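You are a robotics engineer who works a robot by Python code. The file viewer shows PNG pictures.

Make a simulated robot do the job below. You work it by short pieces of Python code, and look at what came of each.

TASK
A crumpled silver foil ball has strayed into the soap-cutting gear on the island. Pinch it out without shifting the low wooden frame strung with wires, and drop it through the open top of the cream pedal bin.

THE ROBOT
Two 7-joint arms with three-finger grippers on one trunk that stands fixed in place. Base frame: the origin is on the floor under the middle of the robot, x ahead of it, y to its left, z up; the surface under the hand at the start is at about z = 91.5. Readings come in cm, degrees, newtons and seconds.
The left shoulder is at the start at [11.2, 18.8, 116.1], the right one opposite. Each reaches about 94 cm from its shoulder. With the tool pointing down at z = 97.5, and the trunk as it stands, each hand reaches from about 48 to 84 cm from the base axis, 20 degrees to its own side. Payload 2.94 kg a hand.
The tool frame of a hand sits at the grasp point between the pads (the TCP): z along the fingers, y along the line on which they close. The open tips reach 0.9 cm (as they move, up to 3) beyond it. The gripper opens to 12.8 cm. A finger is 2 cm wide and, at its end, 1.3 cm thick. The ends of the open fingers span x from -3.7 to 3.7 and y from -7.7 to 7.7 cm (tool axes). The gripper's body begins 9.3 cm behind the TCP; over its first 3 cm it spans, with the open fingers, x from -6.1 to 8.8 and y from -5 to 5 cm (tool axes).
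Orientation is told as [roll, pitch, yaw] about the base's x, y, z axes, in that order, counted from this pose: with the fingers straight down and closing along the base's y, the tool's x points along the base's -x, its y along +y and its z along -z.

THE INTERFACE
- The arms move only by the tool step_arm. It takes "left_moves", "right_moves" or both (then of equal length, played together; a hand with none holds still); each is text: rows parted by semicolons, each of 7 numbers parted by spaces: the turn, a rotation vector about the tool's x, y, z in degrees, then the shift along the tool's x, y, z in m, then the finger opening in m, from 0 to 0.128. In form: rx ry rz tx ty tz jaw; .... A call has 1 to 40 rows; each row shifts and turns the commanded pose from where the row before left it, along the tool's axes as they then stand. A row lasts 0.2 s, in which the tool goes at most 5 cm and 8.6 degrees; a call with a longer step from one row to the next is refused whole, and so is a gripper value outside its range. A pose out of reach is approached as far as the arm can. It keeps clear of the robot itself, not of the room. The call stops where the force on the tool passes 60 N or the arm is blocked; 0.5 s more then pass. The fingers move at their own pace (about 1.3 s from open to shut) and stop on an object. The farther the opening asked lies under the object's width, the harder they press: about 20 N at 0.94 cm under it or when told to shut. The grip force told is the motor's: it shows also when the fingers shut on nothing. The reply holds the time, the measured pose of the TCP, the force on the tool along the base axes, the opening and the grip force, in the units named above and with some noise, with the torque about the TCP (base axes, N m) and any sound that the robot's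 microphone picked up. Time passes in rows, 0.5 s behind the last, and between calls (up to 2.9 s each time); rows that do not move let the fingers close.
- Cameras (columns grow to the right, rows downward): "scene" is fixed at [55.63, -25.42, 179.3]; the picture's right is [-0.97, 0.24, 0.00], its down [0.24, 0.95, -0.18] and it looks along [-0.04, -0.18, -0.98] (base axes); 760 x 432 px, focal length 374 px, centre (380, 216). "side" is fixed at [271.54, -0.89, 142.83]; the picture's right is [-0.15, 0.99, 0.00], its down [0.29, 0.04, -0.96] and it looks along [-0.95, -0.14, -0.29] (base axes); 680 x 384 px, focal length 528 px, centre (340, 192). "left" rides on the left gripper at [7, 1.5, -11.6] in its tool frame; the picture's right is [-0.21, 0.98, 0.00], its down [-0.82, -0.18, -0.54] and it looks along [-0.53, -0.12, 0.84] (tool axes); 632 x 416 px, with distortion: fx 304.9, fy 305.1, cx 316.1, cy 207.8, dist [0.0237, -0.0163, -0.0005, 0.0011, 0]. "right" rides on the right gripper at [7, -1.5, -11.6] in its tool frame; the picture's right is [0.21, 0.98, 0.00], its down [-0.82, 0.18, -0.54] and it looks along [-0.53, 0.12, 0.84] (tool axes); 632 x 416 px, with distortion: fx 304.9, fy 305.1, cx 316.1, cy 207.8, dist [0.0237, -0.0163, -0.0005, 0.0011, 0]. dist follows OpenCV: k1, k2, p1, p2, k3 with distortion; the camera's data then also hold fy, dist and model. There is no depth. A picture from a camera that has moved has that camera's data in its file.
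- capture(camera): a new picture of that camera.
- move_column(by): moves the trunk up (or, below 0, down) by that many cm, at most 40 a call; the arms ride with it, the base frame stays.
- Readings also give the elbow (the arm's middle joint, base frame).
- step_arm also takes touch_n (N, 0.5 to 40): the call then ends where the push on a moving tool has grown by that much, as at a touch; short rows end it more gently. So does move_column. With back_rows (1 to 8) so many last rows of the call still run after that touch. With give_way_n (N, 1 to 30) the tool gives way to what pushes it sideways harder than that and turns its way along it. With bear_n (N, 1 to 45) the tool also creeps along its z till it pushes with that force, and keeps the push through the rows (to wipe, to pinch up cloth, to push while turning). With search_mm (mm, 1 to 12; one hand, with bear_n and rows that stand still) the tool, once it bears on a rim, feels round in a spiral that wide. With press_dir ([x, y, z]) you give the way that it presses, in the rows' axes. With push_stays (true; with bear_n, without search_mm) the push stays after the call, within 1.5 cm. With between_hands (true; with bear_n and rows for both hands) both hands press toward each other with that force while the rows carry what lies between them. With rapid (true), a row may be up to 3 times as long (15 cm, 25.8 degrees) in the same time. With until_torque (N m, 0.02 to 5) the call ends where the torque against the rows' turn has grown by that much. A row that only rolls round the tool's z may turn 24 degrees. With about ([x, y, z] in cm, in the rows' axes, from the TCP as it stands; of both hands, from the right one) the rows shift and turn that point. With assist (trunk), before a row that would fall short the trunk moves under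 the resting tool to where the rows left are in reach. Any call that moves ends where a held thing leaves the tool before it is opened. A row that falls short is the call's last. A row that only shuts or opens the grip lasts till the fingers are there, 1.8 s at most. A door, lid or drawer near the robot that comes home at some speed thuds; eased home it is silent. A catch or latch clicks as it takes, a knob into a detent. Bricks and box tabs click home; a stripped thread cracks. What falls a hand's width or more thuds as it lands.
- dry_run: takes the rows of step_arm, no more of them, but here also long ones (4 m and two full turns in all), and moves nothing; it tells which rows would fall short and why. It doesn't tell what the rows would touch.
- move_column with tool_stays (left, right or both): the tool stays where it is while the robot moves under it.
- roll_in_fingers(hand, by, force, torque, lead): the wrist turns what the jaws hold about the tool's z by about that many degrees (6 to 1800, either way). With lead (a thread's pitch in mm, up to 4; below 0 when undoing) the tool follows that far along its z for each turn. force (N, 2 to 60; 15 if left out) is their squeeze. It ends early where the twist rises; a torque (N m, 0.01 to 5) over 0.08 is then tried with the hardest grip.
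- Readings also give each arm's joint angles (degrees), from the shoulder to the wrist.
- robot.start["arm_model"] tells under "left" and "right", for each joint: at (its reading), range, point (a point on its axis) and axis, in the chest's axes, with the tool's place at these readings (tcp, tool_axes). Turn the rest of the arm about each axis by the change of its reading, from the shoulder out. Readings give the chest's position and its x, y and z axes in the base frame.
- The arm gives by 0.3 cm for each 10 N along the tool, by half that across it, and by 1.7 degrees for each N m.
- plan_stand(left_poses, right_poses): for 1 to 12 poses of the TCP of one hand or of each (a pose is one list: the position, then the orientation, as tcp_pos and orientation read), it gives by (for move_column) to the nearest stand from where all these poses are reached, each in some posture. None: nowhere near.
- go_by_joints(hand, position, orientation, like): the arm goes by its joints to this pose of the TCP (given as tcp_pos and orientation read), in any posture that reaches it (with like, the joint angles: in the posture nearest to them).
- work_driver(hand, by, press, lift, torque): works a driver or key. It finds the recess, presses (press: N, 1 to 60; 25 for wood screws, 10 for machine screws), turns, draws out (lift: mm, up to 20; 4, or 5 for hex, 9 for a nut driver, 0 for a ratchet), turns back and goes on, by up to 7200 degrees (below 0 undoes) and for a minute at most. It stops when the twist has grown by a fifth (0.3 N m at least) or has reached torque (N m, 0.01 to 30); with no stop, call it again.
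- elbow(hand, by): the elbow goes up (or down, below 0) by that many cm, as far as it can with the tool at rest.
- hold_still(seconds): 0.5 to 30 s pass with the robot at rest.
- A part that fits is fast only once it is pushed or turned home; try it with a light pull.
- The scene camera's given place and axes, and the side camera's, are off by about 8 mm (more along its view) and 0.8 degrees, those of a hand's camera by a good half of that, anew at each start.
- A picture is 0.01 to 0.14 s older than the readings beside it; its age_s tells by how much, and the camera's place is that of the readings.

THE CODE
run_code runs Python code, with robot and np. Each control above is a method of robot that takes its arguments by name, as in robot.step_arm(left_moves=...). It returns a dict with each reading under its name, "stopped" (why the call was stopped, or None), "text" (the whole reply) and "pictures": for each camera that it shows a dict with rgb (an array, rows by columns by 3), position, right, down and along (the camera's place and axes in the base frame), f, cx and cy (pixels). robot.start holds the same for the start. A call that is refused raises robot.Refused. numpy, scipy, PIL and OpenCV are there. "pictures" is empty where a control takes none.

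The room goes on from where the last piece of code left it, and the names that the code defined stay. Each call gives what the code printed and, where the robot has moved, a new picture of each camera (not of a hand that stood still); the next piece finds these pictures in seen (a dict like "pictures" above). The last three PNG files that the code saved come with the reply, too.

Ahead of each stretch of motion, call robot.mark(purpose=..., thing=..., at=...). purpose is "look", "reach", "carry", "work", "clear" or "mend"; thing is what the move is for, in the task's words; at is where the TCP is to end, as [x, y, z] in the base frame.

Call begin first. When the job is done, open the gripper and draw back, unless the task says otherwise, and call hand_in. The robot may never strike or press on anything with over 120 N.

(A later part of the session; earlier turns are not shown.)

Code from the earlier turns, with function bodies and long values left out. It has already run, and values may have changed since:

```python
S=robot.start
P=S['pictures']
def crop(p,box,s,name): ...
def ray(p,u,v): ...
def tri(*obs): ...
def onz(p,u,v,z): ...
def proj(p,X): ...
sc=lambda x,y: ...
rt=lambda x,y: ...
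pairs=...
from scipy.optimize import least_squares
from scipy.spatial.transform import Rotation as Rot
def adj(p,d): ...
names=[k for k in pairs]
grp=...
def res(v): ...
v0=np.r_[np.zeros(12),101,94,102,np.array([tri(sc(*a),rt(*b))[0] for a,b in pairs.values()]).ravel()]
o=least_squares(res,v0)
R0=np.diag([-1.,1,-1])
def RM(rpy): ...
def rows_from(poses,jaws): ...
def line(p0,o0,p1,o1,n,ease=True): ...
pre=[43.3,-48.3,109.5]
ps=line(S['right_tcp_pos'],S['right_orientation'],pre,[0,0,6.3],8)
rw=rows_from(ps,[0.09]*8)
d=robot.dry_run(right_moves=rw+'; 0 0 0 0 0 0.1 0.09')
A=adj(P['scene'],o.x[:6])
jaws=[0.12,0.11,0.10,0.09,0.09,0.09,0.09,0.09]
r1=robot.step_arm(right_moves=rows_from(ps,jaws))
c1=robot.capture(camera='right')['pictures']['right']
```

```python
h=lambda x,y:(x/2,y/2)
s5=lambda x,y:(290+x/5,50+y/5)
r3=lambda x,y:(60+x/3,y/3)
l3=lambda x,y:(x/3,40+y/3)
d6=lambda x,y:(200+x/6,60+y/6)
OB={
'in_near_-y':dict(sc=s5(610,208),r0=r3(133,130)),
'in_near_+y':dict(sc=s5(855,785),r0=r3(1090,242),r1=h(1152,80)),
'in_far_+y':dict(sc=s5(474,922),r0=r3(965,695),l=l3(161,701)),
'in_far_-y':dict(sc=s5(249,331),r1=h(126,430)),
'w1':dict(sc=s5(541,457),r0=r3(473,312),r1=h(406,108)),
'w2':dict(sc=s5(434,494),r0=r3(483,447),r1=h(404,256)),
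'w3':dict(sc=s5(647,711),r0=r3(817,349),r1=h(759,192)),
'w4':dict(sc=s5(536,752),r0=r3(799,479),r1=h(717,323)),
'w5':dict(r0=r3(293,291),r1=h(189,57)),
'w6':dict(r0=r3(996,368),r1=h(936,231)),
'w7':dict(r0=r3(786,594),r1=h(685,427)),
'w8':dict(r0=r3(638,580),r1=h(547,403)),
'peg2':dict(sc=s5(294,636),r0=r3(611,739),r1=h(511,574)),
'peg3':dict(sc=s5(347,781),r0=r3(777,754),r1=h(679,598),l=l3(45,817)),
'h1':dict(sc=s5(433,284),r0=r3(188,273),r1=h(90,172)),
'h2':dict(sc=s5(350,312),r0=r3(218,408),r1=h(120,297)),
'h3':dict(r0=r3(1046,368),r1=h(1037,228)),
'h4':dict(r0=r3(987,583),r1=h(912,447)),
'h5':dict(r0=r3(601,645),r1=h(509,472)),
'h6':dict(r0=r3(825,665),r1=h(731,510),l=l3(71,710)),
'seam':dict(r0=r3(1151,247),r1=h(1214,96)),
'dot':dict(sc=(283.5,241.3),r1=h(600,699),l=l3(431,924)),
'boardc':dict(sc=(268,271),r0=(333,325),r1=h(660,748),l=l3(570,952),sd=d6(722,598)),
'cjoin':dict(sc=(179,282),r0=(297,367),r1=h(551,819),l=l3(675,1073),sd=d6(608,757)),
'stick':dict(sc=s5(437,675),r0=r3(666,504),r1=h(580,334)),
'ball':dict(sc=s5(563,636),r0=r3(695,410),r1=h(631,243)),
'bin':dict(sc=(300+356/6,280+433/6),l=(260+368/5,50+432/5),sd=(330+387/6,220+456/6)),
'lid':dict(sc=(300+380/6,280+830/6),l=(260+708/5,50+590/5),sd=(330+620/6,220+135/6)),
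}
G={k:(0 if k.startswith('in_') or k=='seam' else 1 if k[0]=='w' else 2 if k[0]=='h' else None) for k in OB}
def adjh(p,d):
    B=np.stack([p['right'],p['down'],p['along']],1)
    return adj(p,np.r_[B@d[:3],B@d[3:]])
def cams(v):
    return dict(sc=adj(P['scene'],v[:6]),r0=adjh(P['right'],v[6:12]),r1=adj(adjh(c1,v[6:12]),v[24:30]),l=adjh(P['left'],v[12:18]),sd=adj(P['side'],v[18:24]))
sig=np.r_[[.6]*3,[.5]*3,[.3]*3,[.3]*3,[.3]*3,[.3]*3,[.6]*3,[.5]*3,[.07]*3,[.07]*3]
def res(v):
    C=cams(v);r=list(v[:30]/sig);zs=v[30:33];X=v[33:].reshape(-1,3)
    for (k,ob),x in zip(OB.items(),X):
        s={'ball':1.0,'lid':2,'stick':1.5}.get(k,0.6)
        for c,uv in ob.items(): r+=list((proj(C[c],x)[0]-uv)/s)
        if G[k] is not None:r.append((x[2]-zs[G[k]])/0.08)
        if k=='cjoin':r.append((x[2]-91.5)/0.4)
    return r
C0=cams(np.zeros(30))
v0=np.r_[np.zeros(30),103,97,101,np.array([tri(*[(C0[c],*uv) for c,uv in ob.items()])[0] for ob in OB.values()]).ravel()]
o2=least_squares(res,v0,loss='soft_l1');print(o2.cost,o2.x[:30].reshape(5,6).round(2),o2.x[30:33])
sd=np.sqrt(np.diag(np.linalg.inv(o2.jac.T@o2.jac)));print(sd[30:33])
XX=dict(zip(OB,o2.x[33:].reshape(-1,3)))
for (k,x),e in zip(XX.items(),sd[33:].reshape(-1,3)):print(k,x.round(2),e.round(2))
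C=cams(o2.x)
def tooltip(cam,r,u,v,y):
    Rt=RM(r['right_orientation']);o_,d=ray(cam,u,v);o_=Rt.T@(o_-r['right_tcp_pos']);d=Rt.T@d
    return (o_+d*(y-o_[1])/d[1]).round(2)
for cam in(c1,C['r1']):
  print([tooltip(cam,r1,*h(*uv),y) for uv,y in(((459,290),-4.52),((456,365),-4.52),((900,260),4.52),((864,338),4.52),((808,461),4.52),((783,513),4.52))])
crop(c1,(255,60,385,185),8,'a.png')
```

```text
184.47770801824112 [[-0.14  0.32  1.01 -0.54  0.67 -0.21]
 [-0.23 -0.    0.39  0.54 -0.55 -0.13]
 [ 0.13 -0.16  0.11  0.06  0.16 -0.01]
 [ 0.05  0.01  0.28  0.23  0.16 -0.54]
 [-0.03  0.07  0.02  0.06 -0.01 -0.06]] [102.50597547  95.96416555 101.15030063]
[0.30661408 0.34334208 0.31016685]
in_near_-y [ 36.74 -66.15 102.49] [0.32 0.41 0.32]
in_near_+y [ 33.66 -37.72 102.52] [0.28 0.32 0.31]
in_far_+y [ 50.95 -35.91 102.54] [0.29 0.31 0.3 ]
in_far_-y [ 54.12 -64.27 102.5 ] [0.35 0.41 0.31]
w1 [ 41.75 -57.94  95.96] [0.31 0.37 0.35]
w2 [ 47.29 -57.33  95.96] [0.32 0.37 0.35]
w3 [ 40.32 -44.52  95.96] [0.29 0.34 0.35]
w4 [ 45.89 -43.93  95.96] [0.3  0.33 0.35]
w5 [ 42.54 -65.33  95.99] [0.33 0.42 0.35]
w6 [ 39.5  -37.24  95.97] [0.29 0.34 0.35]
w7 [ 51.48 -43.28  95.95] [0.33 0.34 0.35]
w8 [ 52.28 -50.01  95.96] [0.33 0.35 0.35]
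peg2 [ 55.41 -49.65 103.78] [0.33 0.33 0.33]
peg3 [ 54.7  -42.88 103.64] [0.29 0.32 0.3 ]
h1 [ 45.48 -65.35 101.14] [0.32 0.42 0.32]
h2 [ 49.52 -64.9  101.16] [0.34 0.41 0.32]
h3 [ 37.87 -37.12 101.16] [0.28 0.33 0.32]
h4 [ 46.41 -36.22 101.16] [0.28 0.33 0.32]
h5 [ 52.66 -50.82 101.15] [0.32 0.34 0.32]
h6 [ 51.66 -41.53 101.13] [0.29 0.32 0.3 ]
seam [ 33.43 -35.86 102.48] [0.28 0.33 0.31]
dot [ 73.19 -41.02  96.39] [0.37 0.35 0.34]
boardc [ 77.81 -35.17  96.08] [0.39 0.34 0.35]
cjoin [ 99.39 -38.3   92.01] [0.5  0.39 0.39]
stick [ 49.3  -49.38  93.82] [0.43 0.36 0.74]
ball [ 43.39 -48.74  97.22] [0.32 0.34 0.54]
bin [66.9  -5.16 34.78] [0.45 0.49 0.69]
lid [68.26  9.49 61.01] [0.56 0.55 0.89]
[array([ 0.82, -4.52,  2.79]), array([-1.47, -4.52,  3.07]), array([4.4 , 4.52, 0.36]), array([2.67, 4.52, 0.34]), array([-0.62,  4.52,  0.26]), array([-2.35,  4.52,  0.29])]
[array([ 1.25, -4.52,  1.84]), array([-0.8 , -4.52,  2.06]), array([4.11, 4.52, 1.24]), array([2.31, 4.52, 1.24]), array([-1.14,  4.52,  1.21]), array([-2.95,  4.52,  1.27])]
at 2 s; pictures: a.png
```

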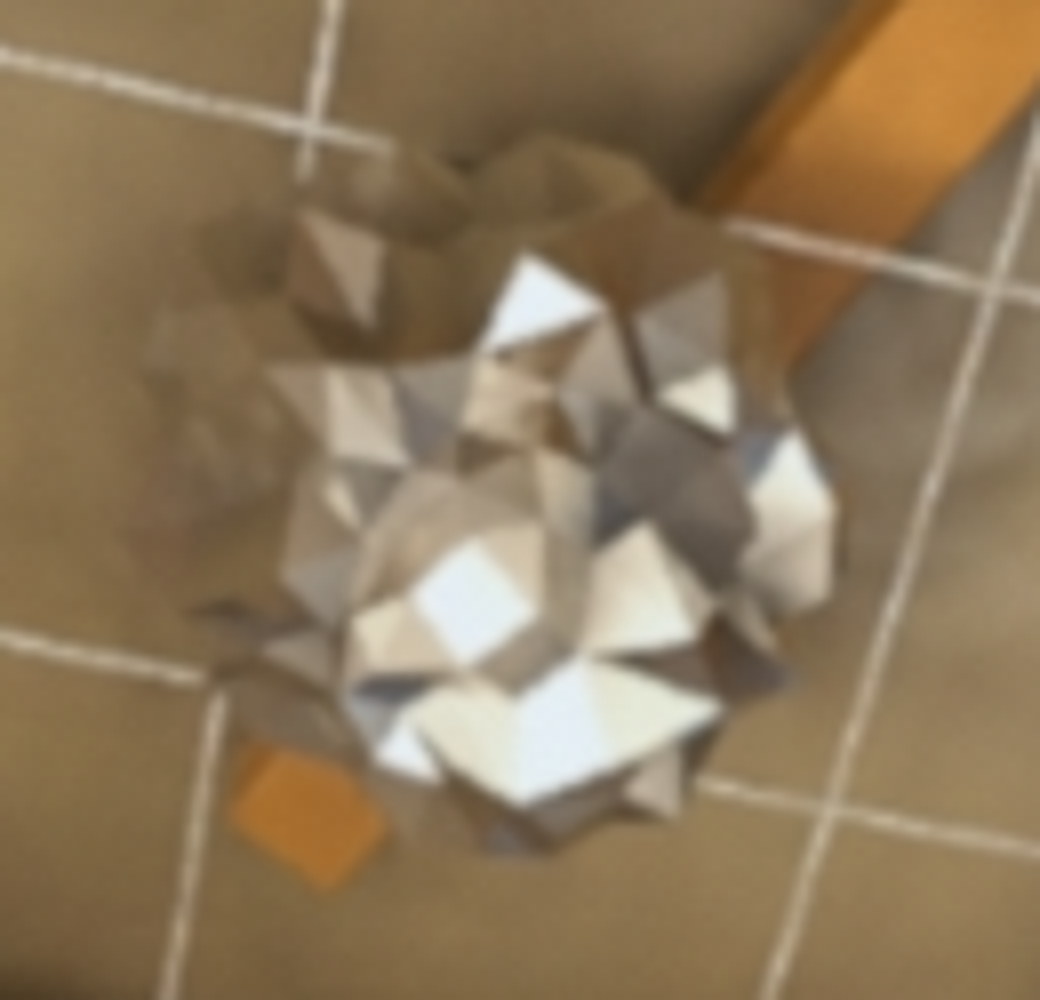

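```python
for k,ob in OB.items():
    print(k,{c:(proj(C[c],XX[k])[0]-uv).round(1).tolist() for c,uv in ob.items()})
crop(c1,(160,120,260,230),9,'a.png')
crop(c1,(380,115,510,305),6,'b.png')
crop(P['right'],(100,130,560,400),3,'c.png')
```

```text
in_near_-y {'sc': [0.5, 0.4], 'r0': [-0.2, 0.1]}
in_near_+y {'sc': [0.2, 0.0], 'r0': [0.0, -0.1], 'r1': [-0.1, 0.1]}
in_far_+y {'sc': [0.1, 0.3], 'r0': [-0.3, 0.2], 'l': [0.0, -0.4]}
in_far_-y {'sc': [0.1, 0.3], 'r1': [-0.1, 0.0]}
w1 {'sc': [0.5, -0.1], 'r0': [0.1, -0.3], 'r1': [-0.1, 0.3]}
w2 {'sc': [0.2, 0.1], 'r0': [-0.1, -0.3], 'r1': [0.0, 0.2]}
w3 {'sc': [-0.1, 0.2], 'r0': [-0.5, 0.1], 'r1': [0.3, -0.1]}
w4 {'sc': [-0.3, -0.0], 'r0': [-0.4, 0.1], 'r1': [0.3, -0.1]}
w5 {'r0': [-5.0, -0.6], 'r1': [0.4, 0.3]}
w6 {'r0': [0.2, -0.1], 'r1': [-0.1, 0.0]}
w7 {'r0': [-0.6, -0.7], 'r1': [0.3, 0.5]}
w8 {'r0': [0.0, -0.3], 'r1': [-0.0, 0.2]}
peg2 {'sc': [0.0, -0.3], 'r0': [0.1, 0.6], 'r1': [0.0, -0.3]}
peg3 {'sc': [0.1, 0.1], 'r0': [0.2, -0.2], 'r1': [-0.1, -0.3], 'l': [0.1, 1.1]}
h1 {'sc': [-0.5, -0.2], 'r0': [9.4, 44.3], 'r1': [-0.2, -0.6]}
h2 {'sc': [-0.5, -0.2], 'r0': [7.3, 34.0], 'r1': [-0.2, -0.8]}
h3 {'r0': [0.1, -0.4], 'r1': [-0.1, 0.2]}
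h4 {'r0': [0.2, -0.1], 'r1': [-0.1, 0.0]}
h5 {'r0': [0.0, -0.0], 'r1': [-0.0, 0.0]}
h6 {'r0': [-0.2, 0.1], 'r1': [0.1, 0.2], 'l': [-0.1, -0.3]}
seam {'r0': [-0.3, -0.1], 'r1': [0.2, 0.1]}
dot {'sc': [-0.3, -0.6], 'r1': [0.3, 0.1], 'l': [-0.0, -0.2]}
boardc {'sc': [0.2, 0.3], 'r0': [-0.1, 0.2], 'r1': [-0.0, -0.1], 'l': [-0.1, 0.2], 'sd': [0.2, 0.4]}
cjoin {'sc': [-0.2, -0.0], 'r0': [0.2, -0.5], 'r1': [-0.1, 0.1], 'l': [0.3, -0.3], 'sd': [-0.4, -0.7]}
stick {'sc': [-0.5, -0.5], 'r0': [0.1, 0.1], 'r1': [0.2, -0.2]}
ball {'sc': [-0.3, -0.2], 'r0': [0.2, 0.4], 'r1': [0.0, -0.3]}
bin {'sc': [0.4, -0.2], 'l': [-0.0, 0.4], 'sd': [0.3, 0.1]}
lid {'sc': [-0.3, -0.0], 'l': [0.2, -0.3], 'sd': [-0.4, -0.1]}
at 2 s; pictures: a.png, b.png, c.png
```

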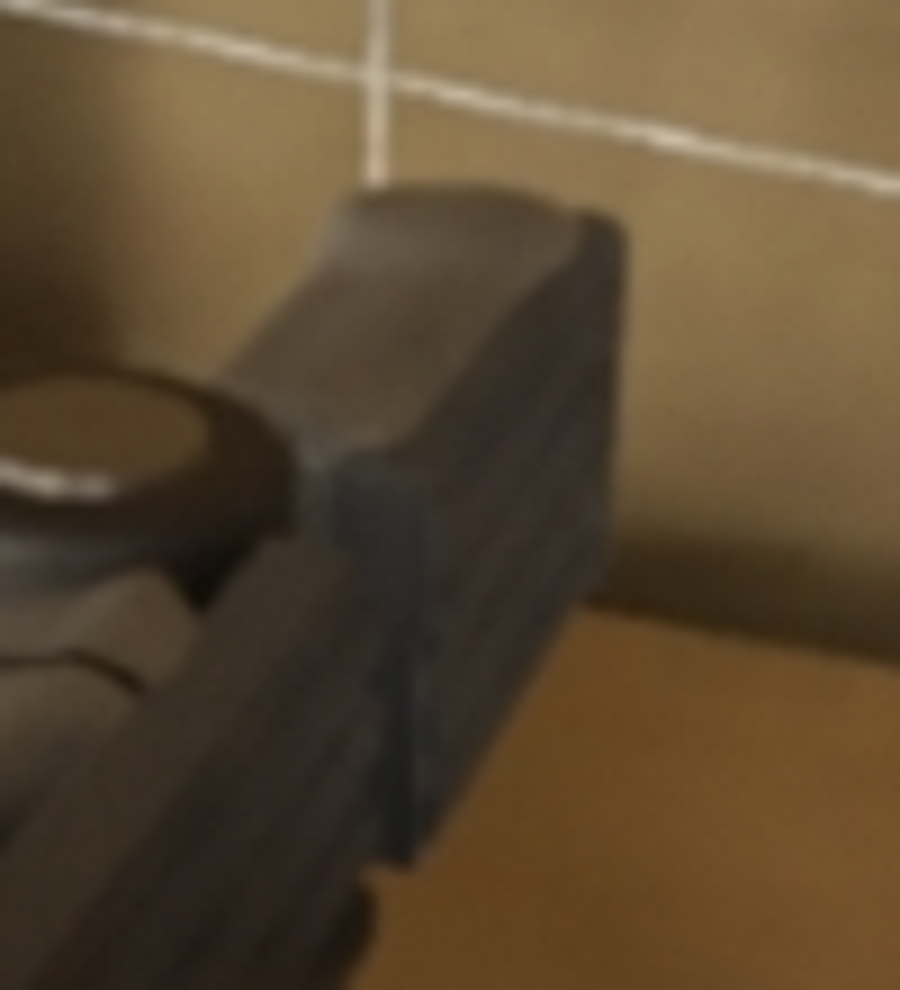

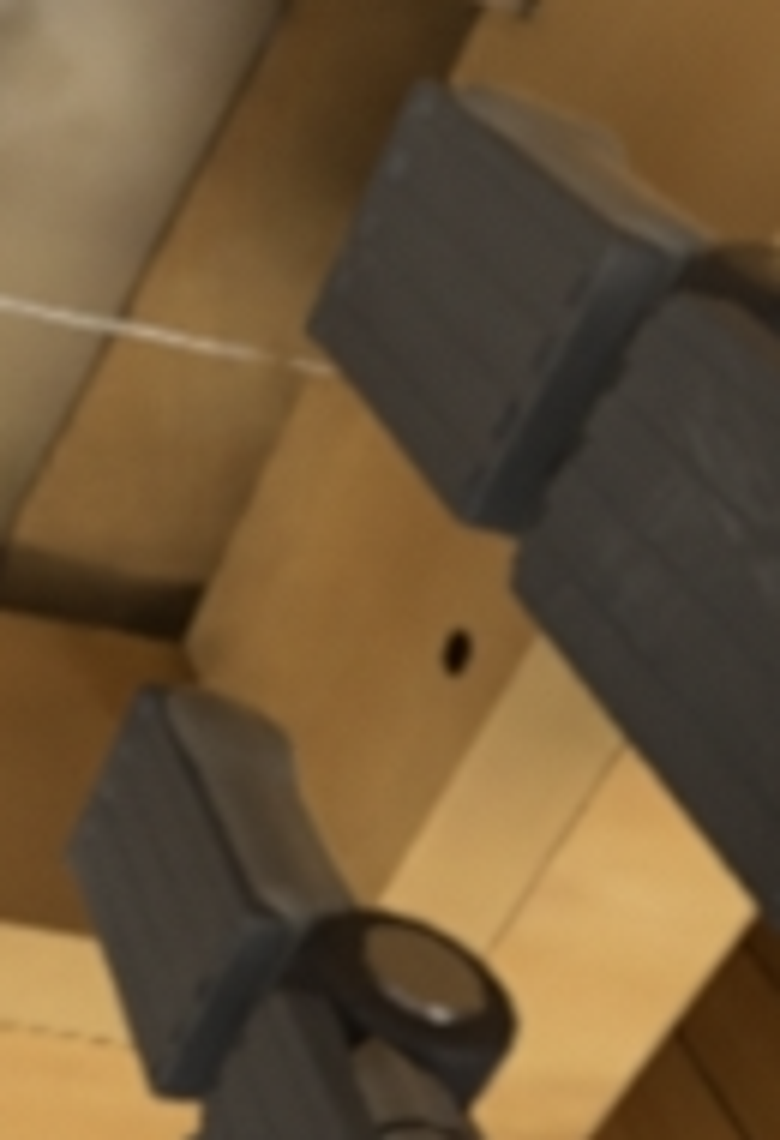

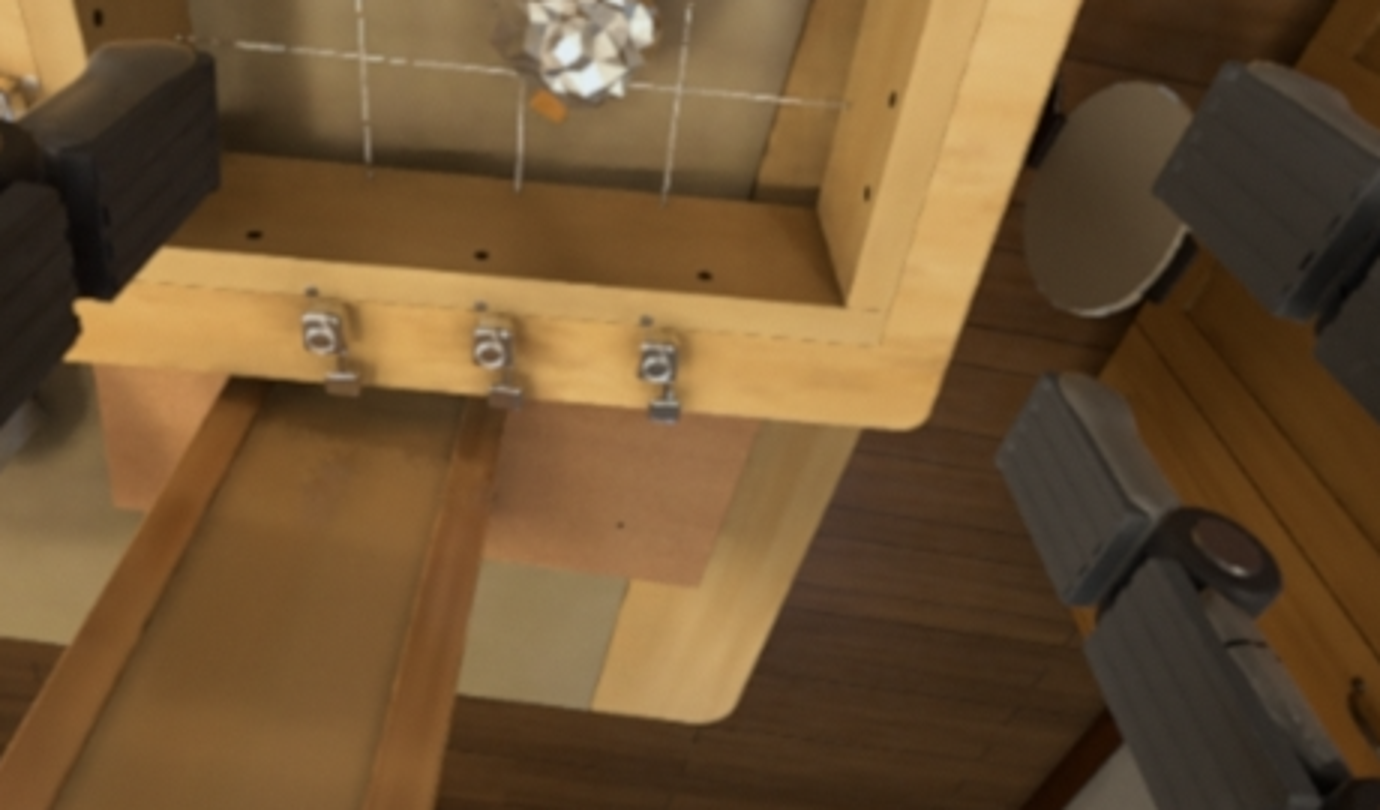

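```python
OB['h1']['r0']=r3(218,408);OB['h2'].pop('r0');OB['w5']['r0']=r3(279,289);OB['dot']['r0']=(100+620/3,130+525/3)
f0=lambda x,y:(100+x/3,130+y/3)
T0=[(f0(214,54),0,1,-1),(f0(220,186),0,-1,-1),(f0(1229,62),1,1,1),(f0(1153,190),1,-1,1),(f0(1041,375),-1,1,1),(f0(996,462),-1,-1,1)]
T1=[((160+627/9,120+218/9),0,1,-1),((160+606/9,120+575/9),0,-1,-1),((380+420/6,115+75/6),1,1,1),((380+306/6,115+328/6),1,-1,1),((380+143/6,115+686/6),-1,1,1),((380+68/6,115+852/6),-1,-1,1)]
def res2(v):
    r=res(v[:-4]);C=cams(v);e1,hw,xc,dy=v[-4:]
    r+=[(hw-0.95)/0.1,(xc-2.7)/0.07,dy/0.1]
    for T,cam,rd,e in((T0,C['r0'],S,0.9),(T1,C['r1'],r1,e1)):
        Rt=RM(rd['right_orientation'])
        for uv,a,b,s in T:
            x=np.array(rd['right_tcp_pos'])+Rt@[a*xc+b*hw,s*(rd['right_width']/2+dy),e]
            r+=list((proj(cam,x)[0]-uv)/1.2)
    return r
o3=least_squares(res2,np.r_[o2.x,2,.95,2.7,0],loss='soft_l1');print(o3.cost,o3.x[:30].reshape(5,6).round(2),o3.x[30:33],o3.x[-4:])
print(np.round(o3.fun[-24:],1))
sd=np.sqrt(np.diag(np.linalg.inv(o3.jac.T@o3.jac)));print(sd[30:33],sd[-4:])
XX=dict(zip(OB,o3.x[33:-4].reshape(-1,3)))
for (k,x),e in zip(XX.items(),sd[33:-4].reshape(-1,3)):print(k,x.round(2),e.round(2))
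C=cams(o3.x)
outl=np.array([(545,130),(640,160),(770,260),(805,430),(840,520),(790,685),(680,815),(530,857),(410,835),(250,745),(130,555),(145,345),(205,230),(330,160)])/8+[255,60]
D=np.array([ray(C['r1'],*u)[1] for u in outl]);w=np.linalg.lstsq(D,np.ones(len(D)),rcond=None)[0];ang=np.arccos(1/np.linalg.norm(w));w/=np.linalg.norm(w)
for z in(96.5,97,97.5,98):
    t=(z-C['r1']['position'][2])/w[2];print(C['r1']['position']+t*w,t*np.sin(ang))
```

```text
25.800180196521445 [[-0.05  0.06  0.26 -0.43  0.53 -0.2 ]
 [-0.43 -0.29  1.14  0.34 -0.5  -0.1 ]
 [ 0.18 -0.27  0.73  0.    0.17  0.09]
 [ 0.09 -0.01  0.24  0.3   0.01 -0.5 ]
 [ 0.02  0.07  0.03  0.06  0.   -0.03]] [101.78030862  95.19670216 100.51407756] [2.57328371 1.00006486 2.75628392 0.1117442 ]
[ 0.1  0.4  0.  -0.3  0.3 -0.5 -0.1  0.1  0.9 -0.2 -0.6 -0.5  0.1  0.1
 -0.1 -0.6  0.   0.9 -0.1  0.2 -0.3 -0.1 -0.6  0.2]
[0.21085512 0.25375718 0.21759239] [0.12060971 0.02454118 0.04937236 0.09590006]
in_near_-y [ 37.02 -66.21 101.77] [0.15 0.14 0.23]
in_near_+y [ 33.98 -37.82 101.78] [0.13 0.1  0.21]
in_far_+y [ 51.24 -36.03 101.86] [0.16 0.12 0.21]
in_far_-y [ 54.42 -64.33 101.78] [0.18 0.14 0.22]
w1 [ 42.09 -58.01  95.19] [0.15 0.11 0.26]
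w2 [ 47.63 -57.4   95.2 ] [0.17 0.11 0.26]
w3 [ 40.66 -44.6   95.2 ] [0.14 0.1  0.26]
w4 [ 46.23 -44.01  95.2 ] [0.16 0.11 0.26]
w5 [ 42.87 -65.42  95.2 ] [0.16 0.15 0.26]
w6 [ 39.83 -37.31  95.21] [0.14 0.14 0.26]
w7 [ 51.85 -43.34  95.19] [0.2  0.12 0.27]
w8 [ 52.64 -50.09  95.2 ] [0.19 0.1  0.27]
peg2 [ 55.7  -49.75 103.09] [0.2  0.09 0.24]
peg3 [ 54.97 -42.99 102.99] [0.16 0.09 0.21]
h1 [ 45.77 -65.3  100.52] [0.15 0.14 0.23]
h2 [ 49.8  -64.86 100.53] [0.17 0.15 0.23]
h3 [ 38.17 -37.27 100.51] [0.13 0.12 0.22]
h4 [ 46.68 -36.35 100.52] [0.15 0.13 0.23]
h5 [ 52.91 -50.9  100.51] [0.18 0.09 0.23]
h6 [ 51.93 -41.64 100.48] [0.16 0.1  0.21]
seam [ 33.74 -35.96 101.74] [0.13 0.12 0.22]
dot [ 73.47 -41.12  95.77] [0.23 0.15 0.23]
boardc [ 78.09 -35.25  95.5 ] [0.24 0.17 0.23]
cjoin [ 99.61 -38.36  91.51] [0.34 0.21 0.26]
stick [ 49.62 -49.45  93.13] [0.34 0.15 0.7 ]
ball [ 43.72 -48.82  96.5 ] [0.2  0.1  0.49]
bin [67.29 -5.15 34.22] [0.36 0.38 0.58]
lid [68.61  9.46 60.48] [0.5  0.47 0.84]
[ 43.85127464 -48.80101715  96.5       ] 3.3884796248394524
[ 43.70548456 -48.84415622  97.        ] 3.3162514270113905
[ 43.55969448 -48.88729528  97.5       ] 3.244023229183329
[ 43.41390439 -48.93043435  98.        ] 3.1717950313552676
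at 2 s; pictures: none, as the robot has not moved
```

```python
g=[43.85,-49.05,98.6]
robot.mark(purpose="reach",thing="crumpled silver foil ball",at=g)
p0=np.array(r1['right_tcp_pos']);Rg=RM([0,0,6.3])
ps=[(np.r_[p0[:2]+(np.array(g[:2])-p0[:2])*min(1,2*a),p0[2]+(g[2]-p0[2])*a],Rg) for a in np.linspace(0,1,23)]
r2=robot.step_arm(right_moves=rows_from(ps,[0.09]*22),touch_n=3);print(r2['text'])
c2=robot.capture(camera='right')['pictures']['right']
crop(c2,(0,0,632,416),2,'a.png')
```

```text
clock: 6.8
left_tcp_pos: [41.01, -5.2, 114.96]
left_orientation: [0.0, 0.0, 0.0]
left_ft_force: [0.8, -0.5, 0.7]
left_ft_torque: [-0.03, -0.02, 0.01]
left_width: 12.79
left_finger_force: 0.1
left_joint angles: [127.6, 42.0, -47.9, 111.9, -67.2, 113.5, -74.4]
left_elbow: [46.21, 24.97, 124.42]
right_tcp_pos: [43.76, -48.96, 98.5]
right_orientation: [0.1, -0.1, 6.2]
right_ft_force: [-0.2, -0.3, -0.1]
right_ft_torque: [-0.01, -0.02, 0.01]
right_width: 9.05
right_finger_force: 0.0
right_joint angles: [67.6, 126.8, -51.0, 110.3, 116.2, -70.6, 2.9]
right_elbow: [11.7, -51.34, 132.17]
right joints allow a turn about the tool's z of: [190.0, -80.0]
trunk travel left (down, up): [-35.9, 18.8]
chest position: [6.44, 0.09, 115.32]
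chest axes: [[0.8526, 0.0, -0.5226], [0.0, 1.0, 0.0], [0.5226, 0.0, 0.8526]]
at 7 s; pictures: scene, right, side, a.png
```

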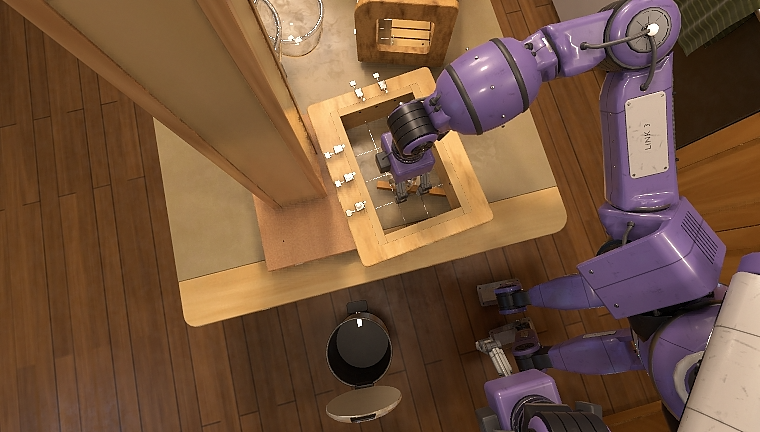

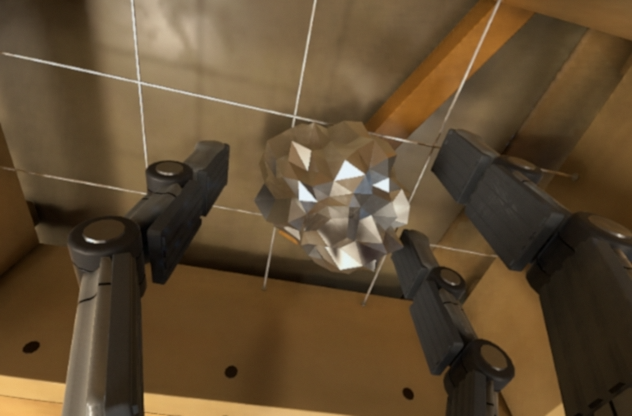

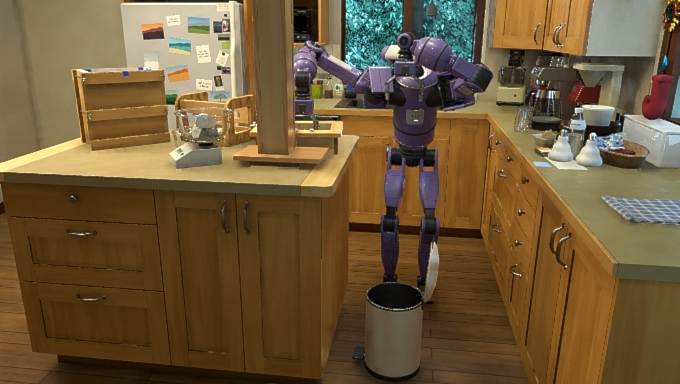

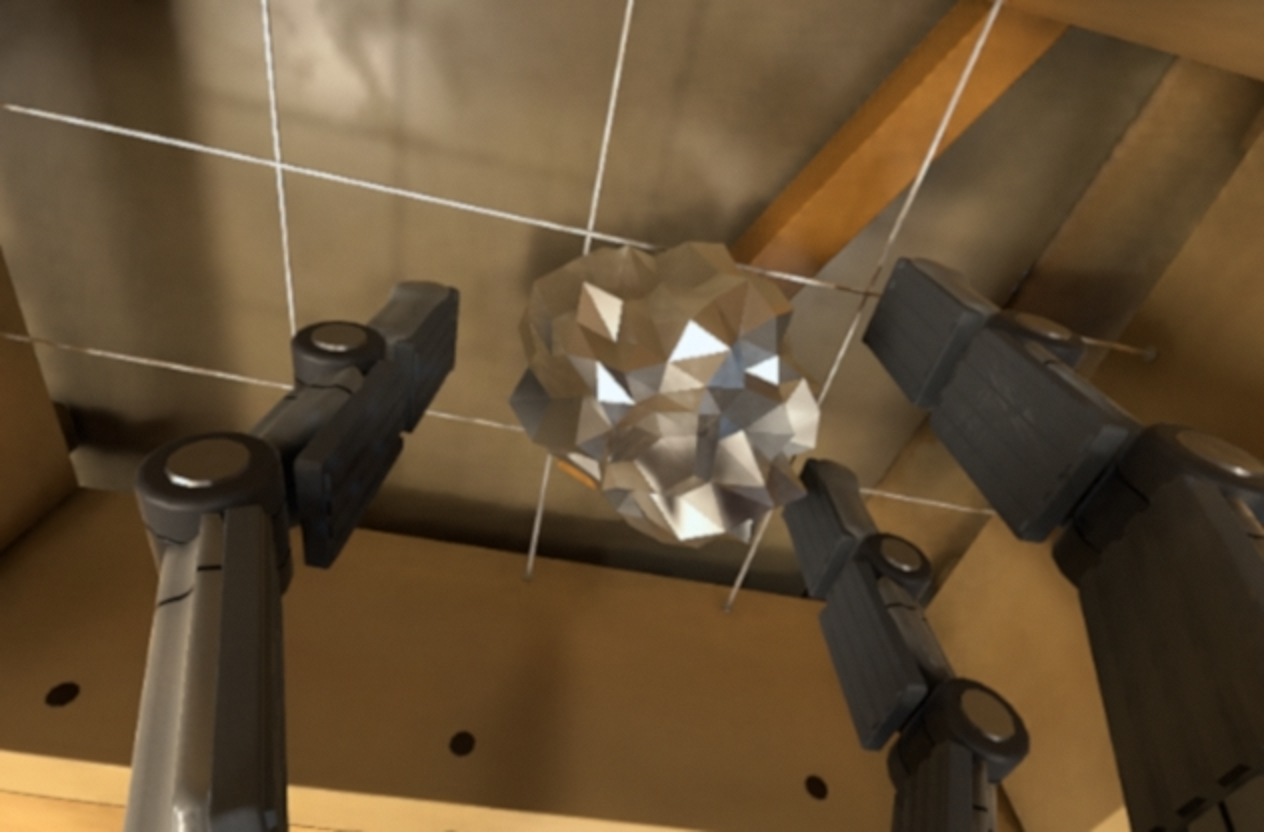

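```python
C2=adjh(c2,o3.x[6:12])
for k,uv in dict(w1=(277,163),w3=(869,293),w6=(1149,353),w7=(728,609),w8=(528,577),h5=(462,743),h6=(816,787),h2=(62,694)).items():
    print(k,tri((C['r1'],*OB[k]['r1']),(C2,*h(*uv))))
out2=np.array([(628,246),(722,243),(790,295),(820,410),(805,492),(750,541),(692,546),(640,535),(530,440),(510,402),(519,328),(533,284)])/2
D=np.array([ray(C2,*u)[1] for u in out2]);w2=np.linalg.lstsq(D,np.ones(len(D)),rcond=None)[0];a2=np.arccos(1/np.linalg.norm(w2));w2/=np.linalg.norm(w2)
for z in(96,96.5,97,97.5):
    t=(z-C2['position'][2])/w2[2];print(C2['position']+t*w2,t*np.sin(a2))
```

```text
w1 (array([ 42.19, -58.05,  94.88]), [0.06, 0.06])
w3 (array([ 40.65, -44.66,  95.4 ]), [0.01, 0.01])
w6 (array([ 39.86, -37.33,  95.28]), [0.04, 0.04])
w7 (array([ 51.64, -43.48,  95.48]), [0.02, 0.02])
w8 (array([ 52.59, -50.04,  95.24]), [0.04, 0.04])
h5 (array([ 52.84, -50.83, 100.59]), [0.07, 0.07])
h6 (array([ 51.79, -41.7 , 100.62]), [0.03, 0.03])
h2 (array([ 46.22, -58.3 , 105.46]), [2.49, 2.49])
[ 44.33403338 -48.31931033  96.        ] 3.757182166391212
[ 44.06593456 -48.43955182  96.5       ] 3.6120507571794005
[ 43.79783575 -48.55979331  97.        ] 3.4669193479675893
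[ 43.52973693 -48.6800348   97.5       ] 3.3217879387557776
at 7 s; pictures: none, as the robot has not moved
```

```python
robot.mark(purpose="reach",thing="crumpled silver foil ball",at=[43.8,-49.0,98.5])
r3_=robot.step_arm(right_moves="0 0 0 0 0 0 0.052");print(r3_['text'])
c3=robot.capture(camera='right')['pictures']['right']
crop(c3,(0,0,632,416),2,'a.png')
```

```text
clock: 8.7
left_tcp_pos: [41.02, -5.19, 114.96]
left_orientation: [0.0, 0.0, 0.0]
left_ft_force: [0.1, -0.7, 0.3]
left_mean force: [0.19, -0.18, -0.18]
left_ft_torque: [0.01, -0.03, -0.01]
left_width: 12.79
left_finger_force: 0.1
left_joint angles: [127.6, 42.0, -47.9, 111.9, -67.2, 113.5, -74.4]
left_elbow: [46.21, 24.97, 124.42]
right_tcp_pos: [43.78, -49.01, 98.62]
right_orientation: [0.1, -0.2, 6.2]
right_ft_force: [0.3, 0.7, 0.4]
right_mean force: [0.32, 0.27, 0.37]
right_ft_torque: [0.05, 0.0, -0.01]
right_width: 5.94
right_finger_force: 11.9
right_joint angles: [67.7, 126.8, -51.0, 110.2, 116.2, -70.6, 2.7]
right_elbow: [11.61, -51.16, 132.05]
right joints allow a turn about the tool's z of: [190.0, -80.0]
trunk travel left (down, up): [-35.9, 18.8]
chest position: [6.45, 0.1, 115.32]
chest axes: [[0.8526, 0.0, -0.5226], [0.0, 1.0, -0.0001], [0.5226, 0.0001, 0.8526]]
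at 9 s; pictures: scene, right, side, a.png
```

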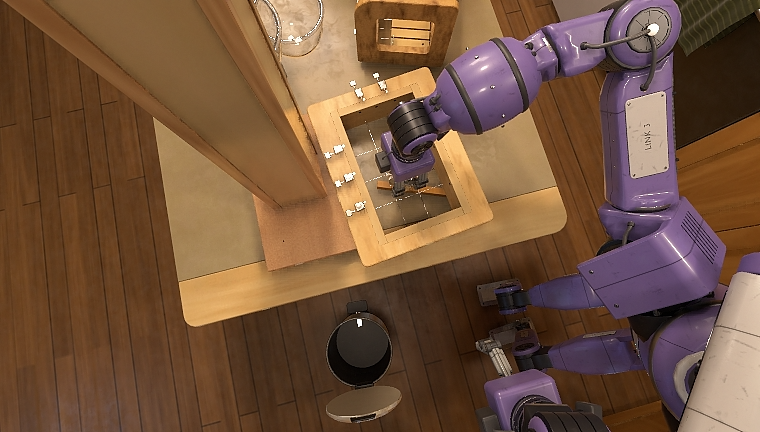

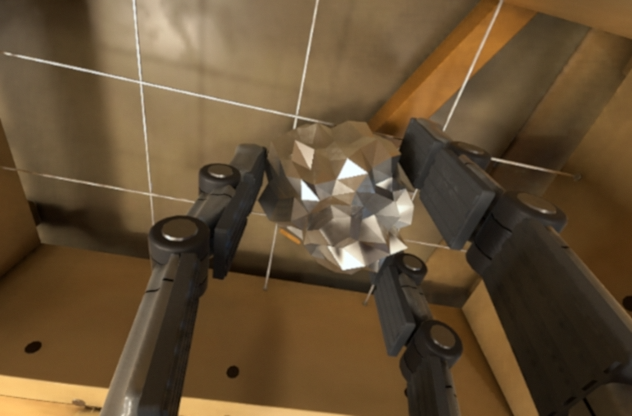

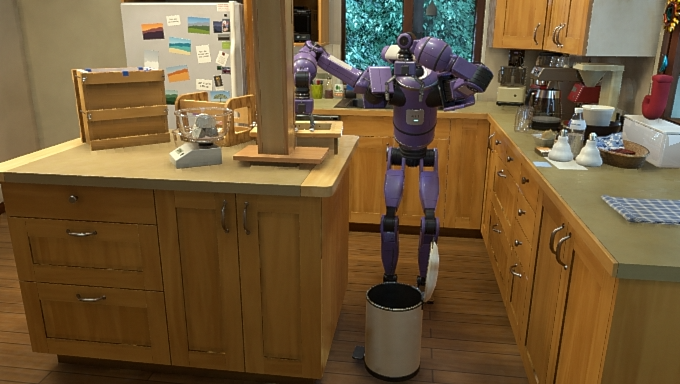

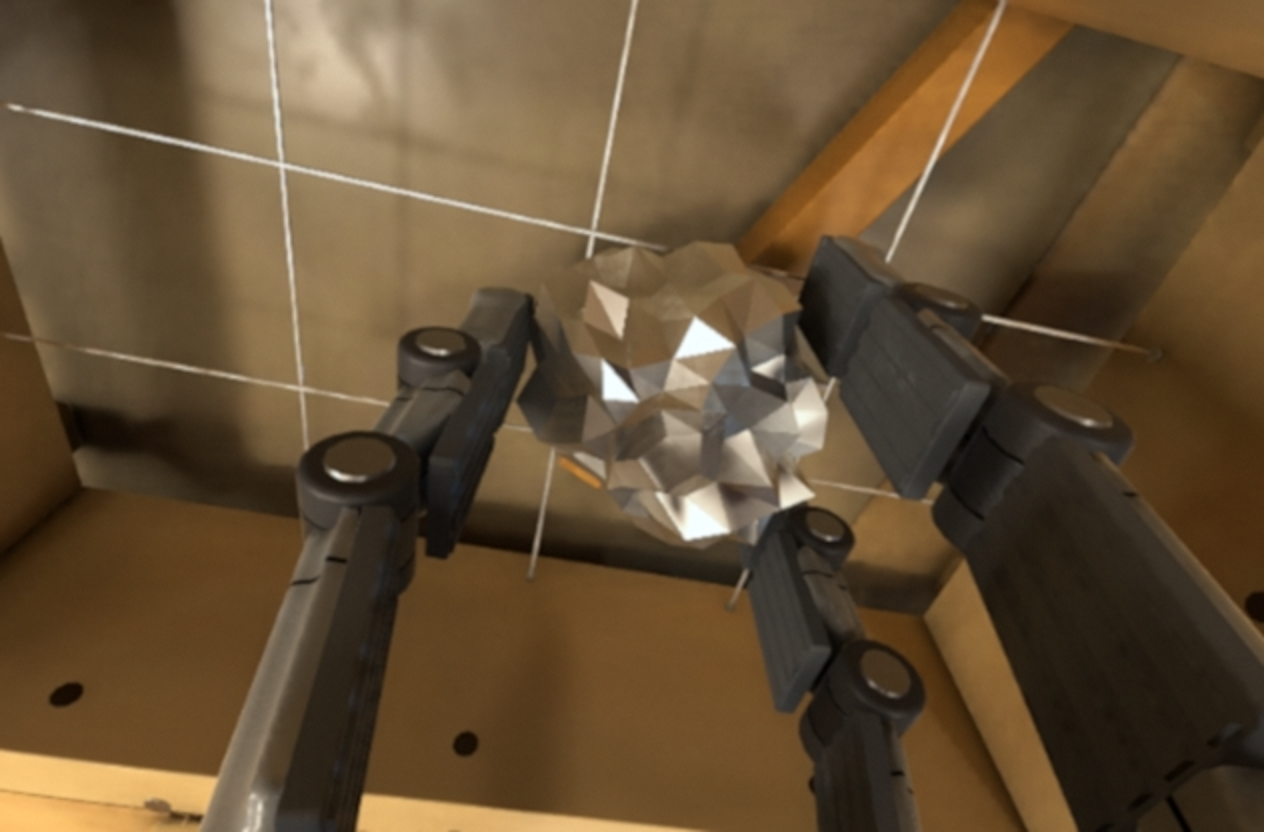

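```python
from scipy.interpolate import BSpline
def fk(side,q,rd):
    m=S['arm_model'][side];R=np.eye(3);t=np.zeros(3);pts=[]
    for a0,a,p,ax in zip(m['at'],q,m['point'],m['axis']):
        p=np.array(p);pts.append(R@p+t);ax=np.array(ax)/np.linalg.norm(ax)
        Ri=Rot.from_rotvec(ax*np.radians(a-a0)).as_matrix();t=t+R@(p-Ri@p);R=R@Ri
    pts.append(R@np.array(m['tcp'])+t)
    Cx=np.array(rd['chest axes']).T
    return np.array(pts)@Cx.T+rd['chest position'],Cx@R@np.array(m['tool_axes']).T
pt,Rt=fk('right',r3_['right_joint angles'],r3_);print(pt.round(1),Rt.round(2))
print(fk('left',r3_['left_joint angles'],r3_)[0].round(1))
def ik(side,q0,p,R,rd):
    rg=np.array(S['arm_model'][side]['range'])
    def f(q):
        pt,Rt=fk(side,q,rd);return np.r_[pt[-1]-p,np.degrees(Rot.from_matrix(Rt@R.T).as_rotvec()),0.01*(q-q0)]
    o=least_squares(f,np.clip(q0,rg[:,0]+1.1,rg[:,1]-1.1),bounds=(rg[:,0]+1,rg[:,1]-1));return o.x,np.linalg.norm(o.fun[:6])
def spline(ctrl,n,ramp=0.2):
    ctrl=np.array(ctrl,float);k=min(3,len(ctrl)-1)
    kn=np.r_[[0]*k,np.linspace(0,1,len(ctrl)-k+1),[1]*k];u=np.linspace(0,1,2000);c=BSpline(kn,ctrl,k)(u)
    L=np.r_[0,np.cumsum(np.linalg.norm(np.diff(c[:,:3],axis=0),axis=1))]
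    t=(np.arange(n)+.5)/n;v=np.minimum(1,np.minimum(t,1-t)/ramp);s=np.r_[0,np.cumsum(v)]/v.sum()*L[-1]
    q=np.stack([np.interp(s,L,c[:,i]) for i in range(6)],1)
    return [(x[:3],RM(x[3:])) for x in q]
cur=list(r3_['right_tcp_pos'])+[0,0,6.3]
Lp=spline([[41,-5.2,115,0,0,0],[46,12,114,0,0,0],[48,26,112,0,0,0]],14,0.35);Lp+=[Lp[-1]]*26
for z,pit in((70,0),(66,-10),(62,-20),(58,-25),(55,-30),(52,-35)):
    end=np.array([67.3,-5.2,z])-RM([0,pit,10])[:,2]*1.3
    Rp=spline([cur,[43.8,-49,106,0,0,6.3],[43.8,-49,113,0,0,6.3],[48,-37,115,0,0,7],[60,-14,112,0,pit*.3,10],[66,-5.5,92,0,pit*.7,10],list(end)+[0,pit,10]],40)
    print(z,pit,robot.dry_run(right_moves=rows_from(Rp,[.052]*40),left_moves=rows_from(Lp,[.128]*40))['text'])
    print('   alone:',robot.dry_run(right_moves=rows_from(Rp,[.052]*40))['text'])
```

```text
[[  8.2 -12.5 114.3]
 [ 10.5 -19.4 114.3]
 [  9.9 -28.8 119.8]
 [ 11.5 -51.3 132.1]
 [ 22.5 -52.4 129.9]
 [ 43.8 -49.  122.4]
 [ 43.8 -49.  116.9]
 [ 43.9 -48.9  98.6]] [[-0.99 -0.11  0.  ]
 [-0.11  0.99  0.  ]
 [-0.    0.   -1.  ]]
[[  8.2  12.7 114.3]
 [ 11.3  18.9 116.2]
 [ 21.8  21.5 118.2]
 [ 46.5  24.9 124.4]
 [ 46.7  15.1 129.8]
 [ 41.1  -5.1 138.9]
 [ 41.1  -5.1 133.4]
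 [ 41.1  -5.1 115.1]]
70 0 right hand would fall short: row 19, 20, 21, 22, 23, 24, 25, 26, 27, 28, 29, 30, 31, 32, 33, 34, 35, 36, 37, 38, 39 (row 19: the arm would meet the robot's body; short by 0.9 cm and 0.0 degrees; another posture of the arm reaches the last pose; with assist the robot looks for a place from which the rows are in reach)
   alone: right hand would fall short: row 19, 20, 21, 22, 23, 24, 25, 26, 27, 28, 29, 30, 31, 32, 33, 34, 35, 36, 37, 38, 39 (row 19: the arm would meet the robot's body; short by 0.9 cm and 0.0 degrees; another posture of the arm reaches the last pose; with assist the robot looks for a place from which the rows are in reach)
66 -10 right hand would fall short: row 19, 20, 21, 22, 23, 24, 25, 26, 27, 28, 29, 30, 31, 32, 33, 34, 35, 36, 38, 39 (row 19: the arm would meet the robot's body; short by 0.9 cm and 0.0 degrees; another posture of the arm reaches the last pose; with assist the robot looks for a place from which the rows are in reach)
   alone: right hand would fall short: row 19, 20, 21, 22, 23, 24, 25, 26, 27, 28, 29, 30, 31, 32, 33, 34, 35, 36, 38, 39 (row 19: the arm would meet the robot's body; short by 0.9 cm and 0.0 degrees; another posture of the arm reaches the last pose; with assist the robot looks for a place from which the rows are in reach)
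62 -20 right hand would fall short: row 19, 20, 21, 22, 23, 24, 25, 26, 27, 28, 29, 30, 31, 32, 33, 35, 36, 37, 38, 39 (row 19: the arm would meet the robot's body; short by 1.9 cm and 1.0 degrees; another posture of the arm reaches the last pose; with assist the robot looks for a place from which the rows are in reach)
   alone: right hand would fall short: row 19, 20, 21, 22, 23, 24, 25, 26, 27, 28, 29, 30, 31, 32, 33, 35, 36, 37, 38, 39 (row 19: the arm would meet the robot's body; short by 1.9 cm and 1.0 degrees; another posture of the arm reaches the last pose; with assist the robot looks for a place from which the rows are in reach)
58 -25 right hand would fall short: row 19, 20, 21, 22, 23, 24, 25, 26, 27, 28, 29, 30, 31, 32, 33, 34, 35, 36, 37, 38, 39 (row 19: the arm would meet the robot's body; short by 2.7 cm and 1.0 degrees; another posture of the arm reaches the last pose; with assist the robot looks for a place from which the rows are in reach)
   alone: right hand would fall short: row 19, 20, 21, 22, 23, 24, 25, 26, 27, 28, 29, 30, 31, 32, 33, 34, 35, 36, 37, 38, 39 (row 19: the arm would meet the robot's body; short by 2.7 cm and 1.0 degrees; another posture of the arm reaches the last pose; with assist the robot looks for a place from which the rows are in reach)
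55 -30 right hand would fall short: row 18, 19, 20, 21, 22, 23, 24, 25, 26, 27, 28, 29, 30, 31, 32, 33, 34, 35, 36, 37, 38, 39 (row 18: the arm would meet the robot's body; short by 0.8 cm and 0.0 degrees; another posture of the arm reaches the last pose; with assist the robot looks for a place from which the rows are in reach)
   alone: right hand would fall short: row 18, 19, 20, 21, 22, 23, 24, 25, 26, 27, 28, 29, 30, 31, 32, 33, 34, 35, 36, 37, 38, 39 (row 18: the arm would meet the robot's body; short by 0.8 cm and 0.0 degrees; another posture of the arm reaches the last pose; with assist the robot looks for a place from which the rows are in reach)
52 -35 right hand would fall short: row 18, 19, 20, 21, 22, 23, 24, 25, 26, 27, 28, 29, 30, 31, 32, 33, 35, 36, 37, 38, 39 (row 18: the arm would meet the robot's body; short by 0.8 cm and 0.0 degrees; another posture of the arm reaches the last pose; with assist the robot looks for a place from which the rows are in reach)
   alone: right hand would fall short: row 18, 19, 20, 21, 22, 23, 24, 25, 26, 27, 28, 29, 30, 31, 32, 33, 35, 36, 37, 38, 39 (row 18: the arm would meet the robot's body; short by 0.8 cm and 0.0 degrees; another posture of the arm reaches the last pose; with assist the robot looks for a place from which the rows are in reach)
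at 9 s; pictures: scene, side
```

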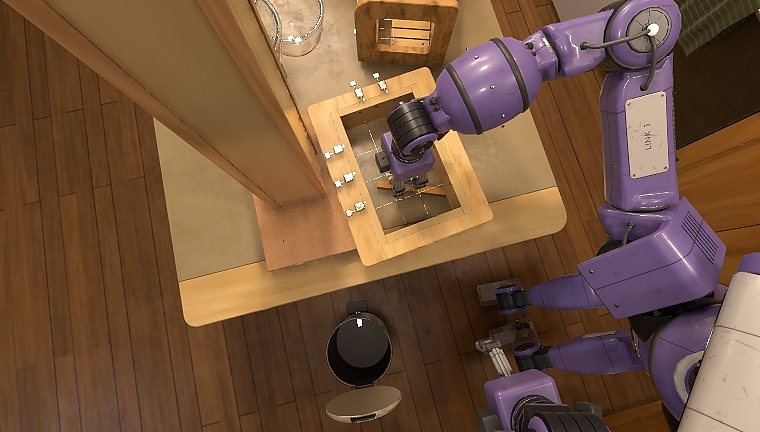

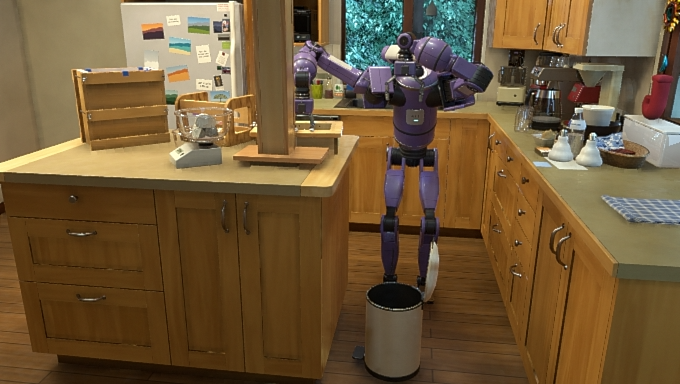

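```python
for uv in((488,115),(618,265),(561,160),(589,165),(545,128),(650,165),(622,165)):print(uv,onz(C['sd'],*uv,91.5))
for tgt in([43,22,113,0,0,20],[42,26,112,0,0,30],[45,24,114,0,0,0]):
    Lp=line([41,-5.2,115],[0,0,0],tgt[:3],tgt[3:],13)
    q=np.array(r3_['left_joint angles'])
    for p,R in Lp: q,e=ik('left',q,p,R,r3_)
    print(tgt,q.round(),round(e,2),fk('left',q,r3_)[0][3:6].round(),robot.dry_run(left_moves=rows_from(Lp,[.128]*13))['text'])
for z,pit in((66,-10),(58,-25),(52,-35)):
    end=np.array([67.3,-5.2,z])-RM([0,pit,10])[:,2]*1.3
    Rp=spline([cur,[43.8,-49,106,0,0,6.3],[43.8,-49,113,0,0,6.3],[48,-37,115,0,0,7],[60,-14,112,0,pit*.3,10],[66,-5.5,92,0,pit*.7,10],list(end)+[0,pit,10]],40)
    q=np.array(r3_['right_joint angles'])
    for i,(p,R) in enumerate(Rp):
        q,e=ik('right',q,p,R,r3_)
        if i%5==0 and i>15:print(z,i,q.round(),round(e,2),fk('right',q,r3_)[0][[3,4,5,7]].round().tolist())
```

```text
(488, 115) [-76.18  46.6   91.5 ]
(618, 265) [152.18  47.56  91.5 ]
(561, 160) [45.57 61.3  91.5 ]
(589, 165) [52.79 70.34 91.5 ]
(545, 128) [-32.89  72.16  91.5 ]
(650, 165) [48.82 94.98 91.5 ]
(622, 165) [50.64 83.65 91.5 ]
[43, 22, 113, 0, 0, 20] [106.  88. -35. 124. -62. 113. -90.] 0.0 [[ 30.  50. 123.]
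 [ 36.  42. 128.]
 [ 43.  22. 137.]] every row is in reach
[42, 26, 112, 0, 0, 30] [ 99.  98. -32. 126. -61. 109. -89.] 0.0 [[ 25.  52. 124.]
 [ 32.  45. 129.]
 [ 42.  26. 136.]] every row is in reach
[45, 24, 114, 0, 0, 0] [ 107.   90.  -37.  120.  -63.  113. -116.] 0.0 [[ 29.  50. 123.]
 [ 36.  43. 129.]
 [ 45.  24. 138.]] every row is in reach
66 20 [ 109.   72.  -46.  102.   98. -111.   49.] 0.0 [[38.0, -43.0, 120.0], [46.0, -36.0, 124.0], [57.0, -18.0, 133.0], [58.0, -18.0, 109.0]]
66 25 [ 105.   59.  -54.   97.   84. -101.   51.] 0.0 [[43.0, -37.0, 114.0], [50.0, -30.0, 117.0], [61.0, -10.0, 122.0], [63.0, -10.0, 99.0]]
66 30 [ 97.  51. -61.  92.  72. -88.  50.] 0.0 [[43.0, -35.0, 107.0], [51.0, -27.0, 107.0], [63.0, -7.0, 108.0], [66.0, -6.0, 85.0]]
66 35 [ 89.  44. -66.  82.  62. -75.  48.] 0.0 [[42.0, -32.0, 101.0], [51.0, -25.0, 99.0], [63.0, -6.0, 95.0], [67.0, -5.0, 72.0]]
66 40 [ 87.  41. -67.  77.  60. -71.  47.] 0.0 [[42.0, -31.0, 99.0], [50.0, -24.0, 96.0], [63.0, -6.0, 91.0], [67.0, -5.0, 67.0]]
58 20 [ 106.   68.  -44.  106.   90. -107.   51.] 0.0 [[39.0, -42.0, 117.0], [47.0, -35.0, 122.0], [56.0, -16.0, 131.0], [60.0, -15.0, 107.0]]
58 25 [ 97.  58. -52. 105.  71. -93.  55.] 0.0 [[42.0, -38.0, 110.0], [49.0, -30.0, 112.0], [58.0, -9.0, 117.0], [64.0, -8.0, 94.0]]
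58 30 [ 86.  51. -61.  99.  53. -77.  57.] 0.0 [[41.0, -36.0, 102.0], [48.0, -28.0, 101.0], [58.0, -7.0, 101.0], [66.0, -6.0, 78.0]]
58 35 [ 78.  43. -66.  85.  39. -62.  57.] 0.0 [[39.0, -33.0, 96.0], [46.0, -26.0, 91.0], [57.0, -7.0, 86.0], [67.0, -5.0, 64.0]]
58 40 [ 75.  39. -68.  78.  35. -56.  57.] 0.0 [[38.0, -32.0, 93.0], [45.0, -25.0, 88.0], [57.0, -7.0, 81.0], [67.0, -5.0, 59.0]]
52 20 [ 102.   67.  -43.  109.   84. -103.   53.] 0.0 [[40.0, -42.0, 115.0], [47.0, -34.0, 120.0], [55.0, -14.0, 128.0], [61.0, -13.0, 105.0]]
52 25 [ 91.  58. -53. 110.  60. -87.  58.] 0.0 [[41.0, -39.0, 107.0], [47.0, -30.0, 108.0], [55.0, -9.0, 112.0], [65.0, -8.0, 90.0]]
52 30 [ 79.  50. -61. 100.  37. -70.  61.] 0.0 [[38.0, -37.0, 98.0], [45.0, -29.0, 96.0], [55.0, -8.0, 94.0], [66.0, -6.0, 73.0]]
52 35 [ 70.  39. -66.  81.  21. -52.  65.] 0.0 [[35.0, -33.0, 91.0], [42.0, -26.0, 86.0], [54.0, -8.0, 78.0], [66.0, -5.0, 58.0]]
52 40 [ 68.  34. -67.  71.  15. -44.  66.] 0.0 [[34.0, -30.0, 89.0], [41.0, -25.0, 82.0], [53.0, -8.0, 73.0], [67.0, -5.0, 53.0]]
at 9 s; pictures: scene, side
```

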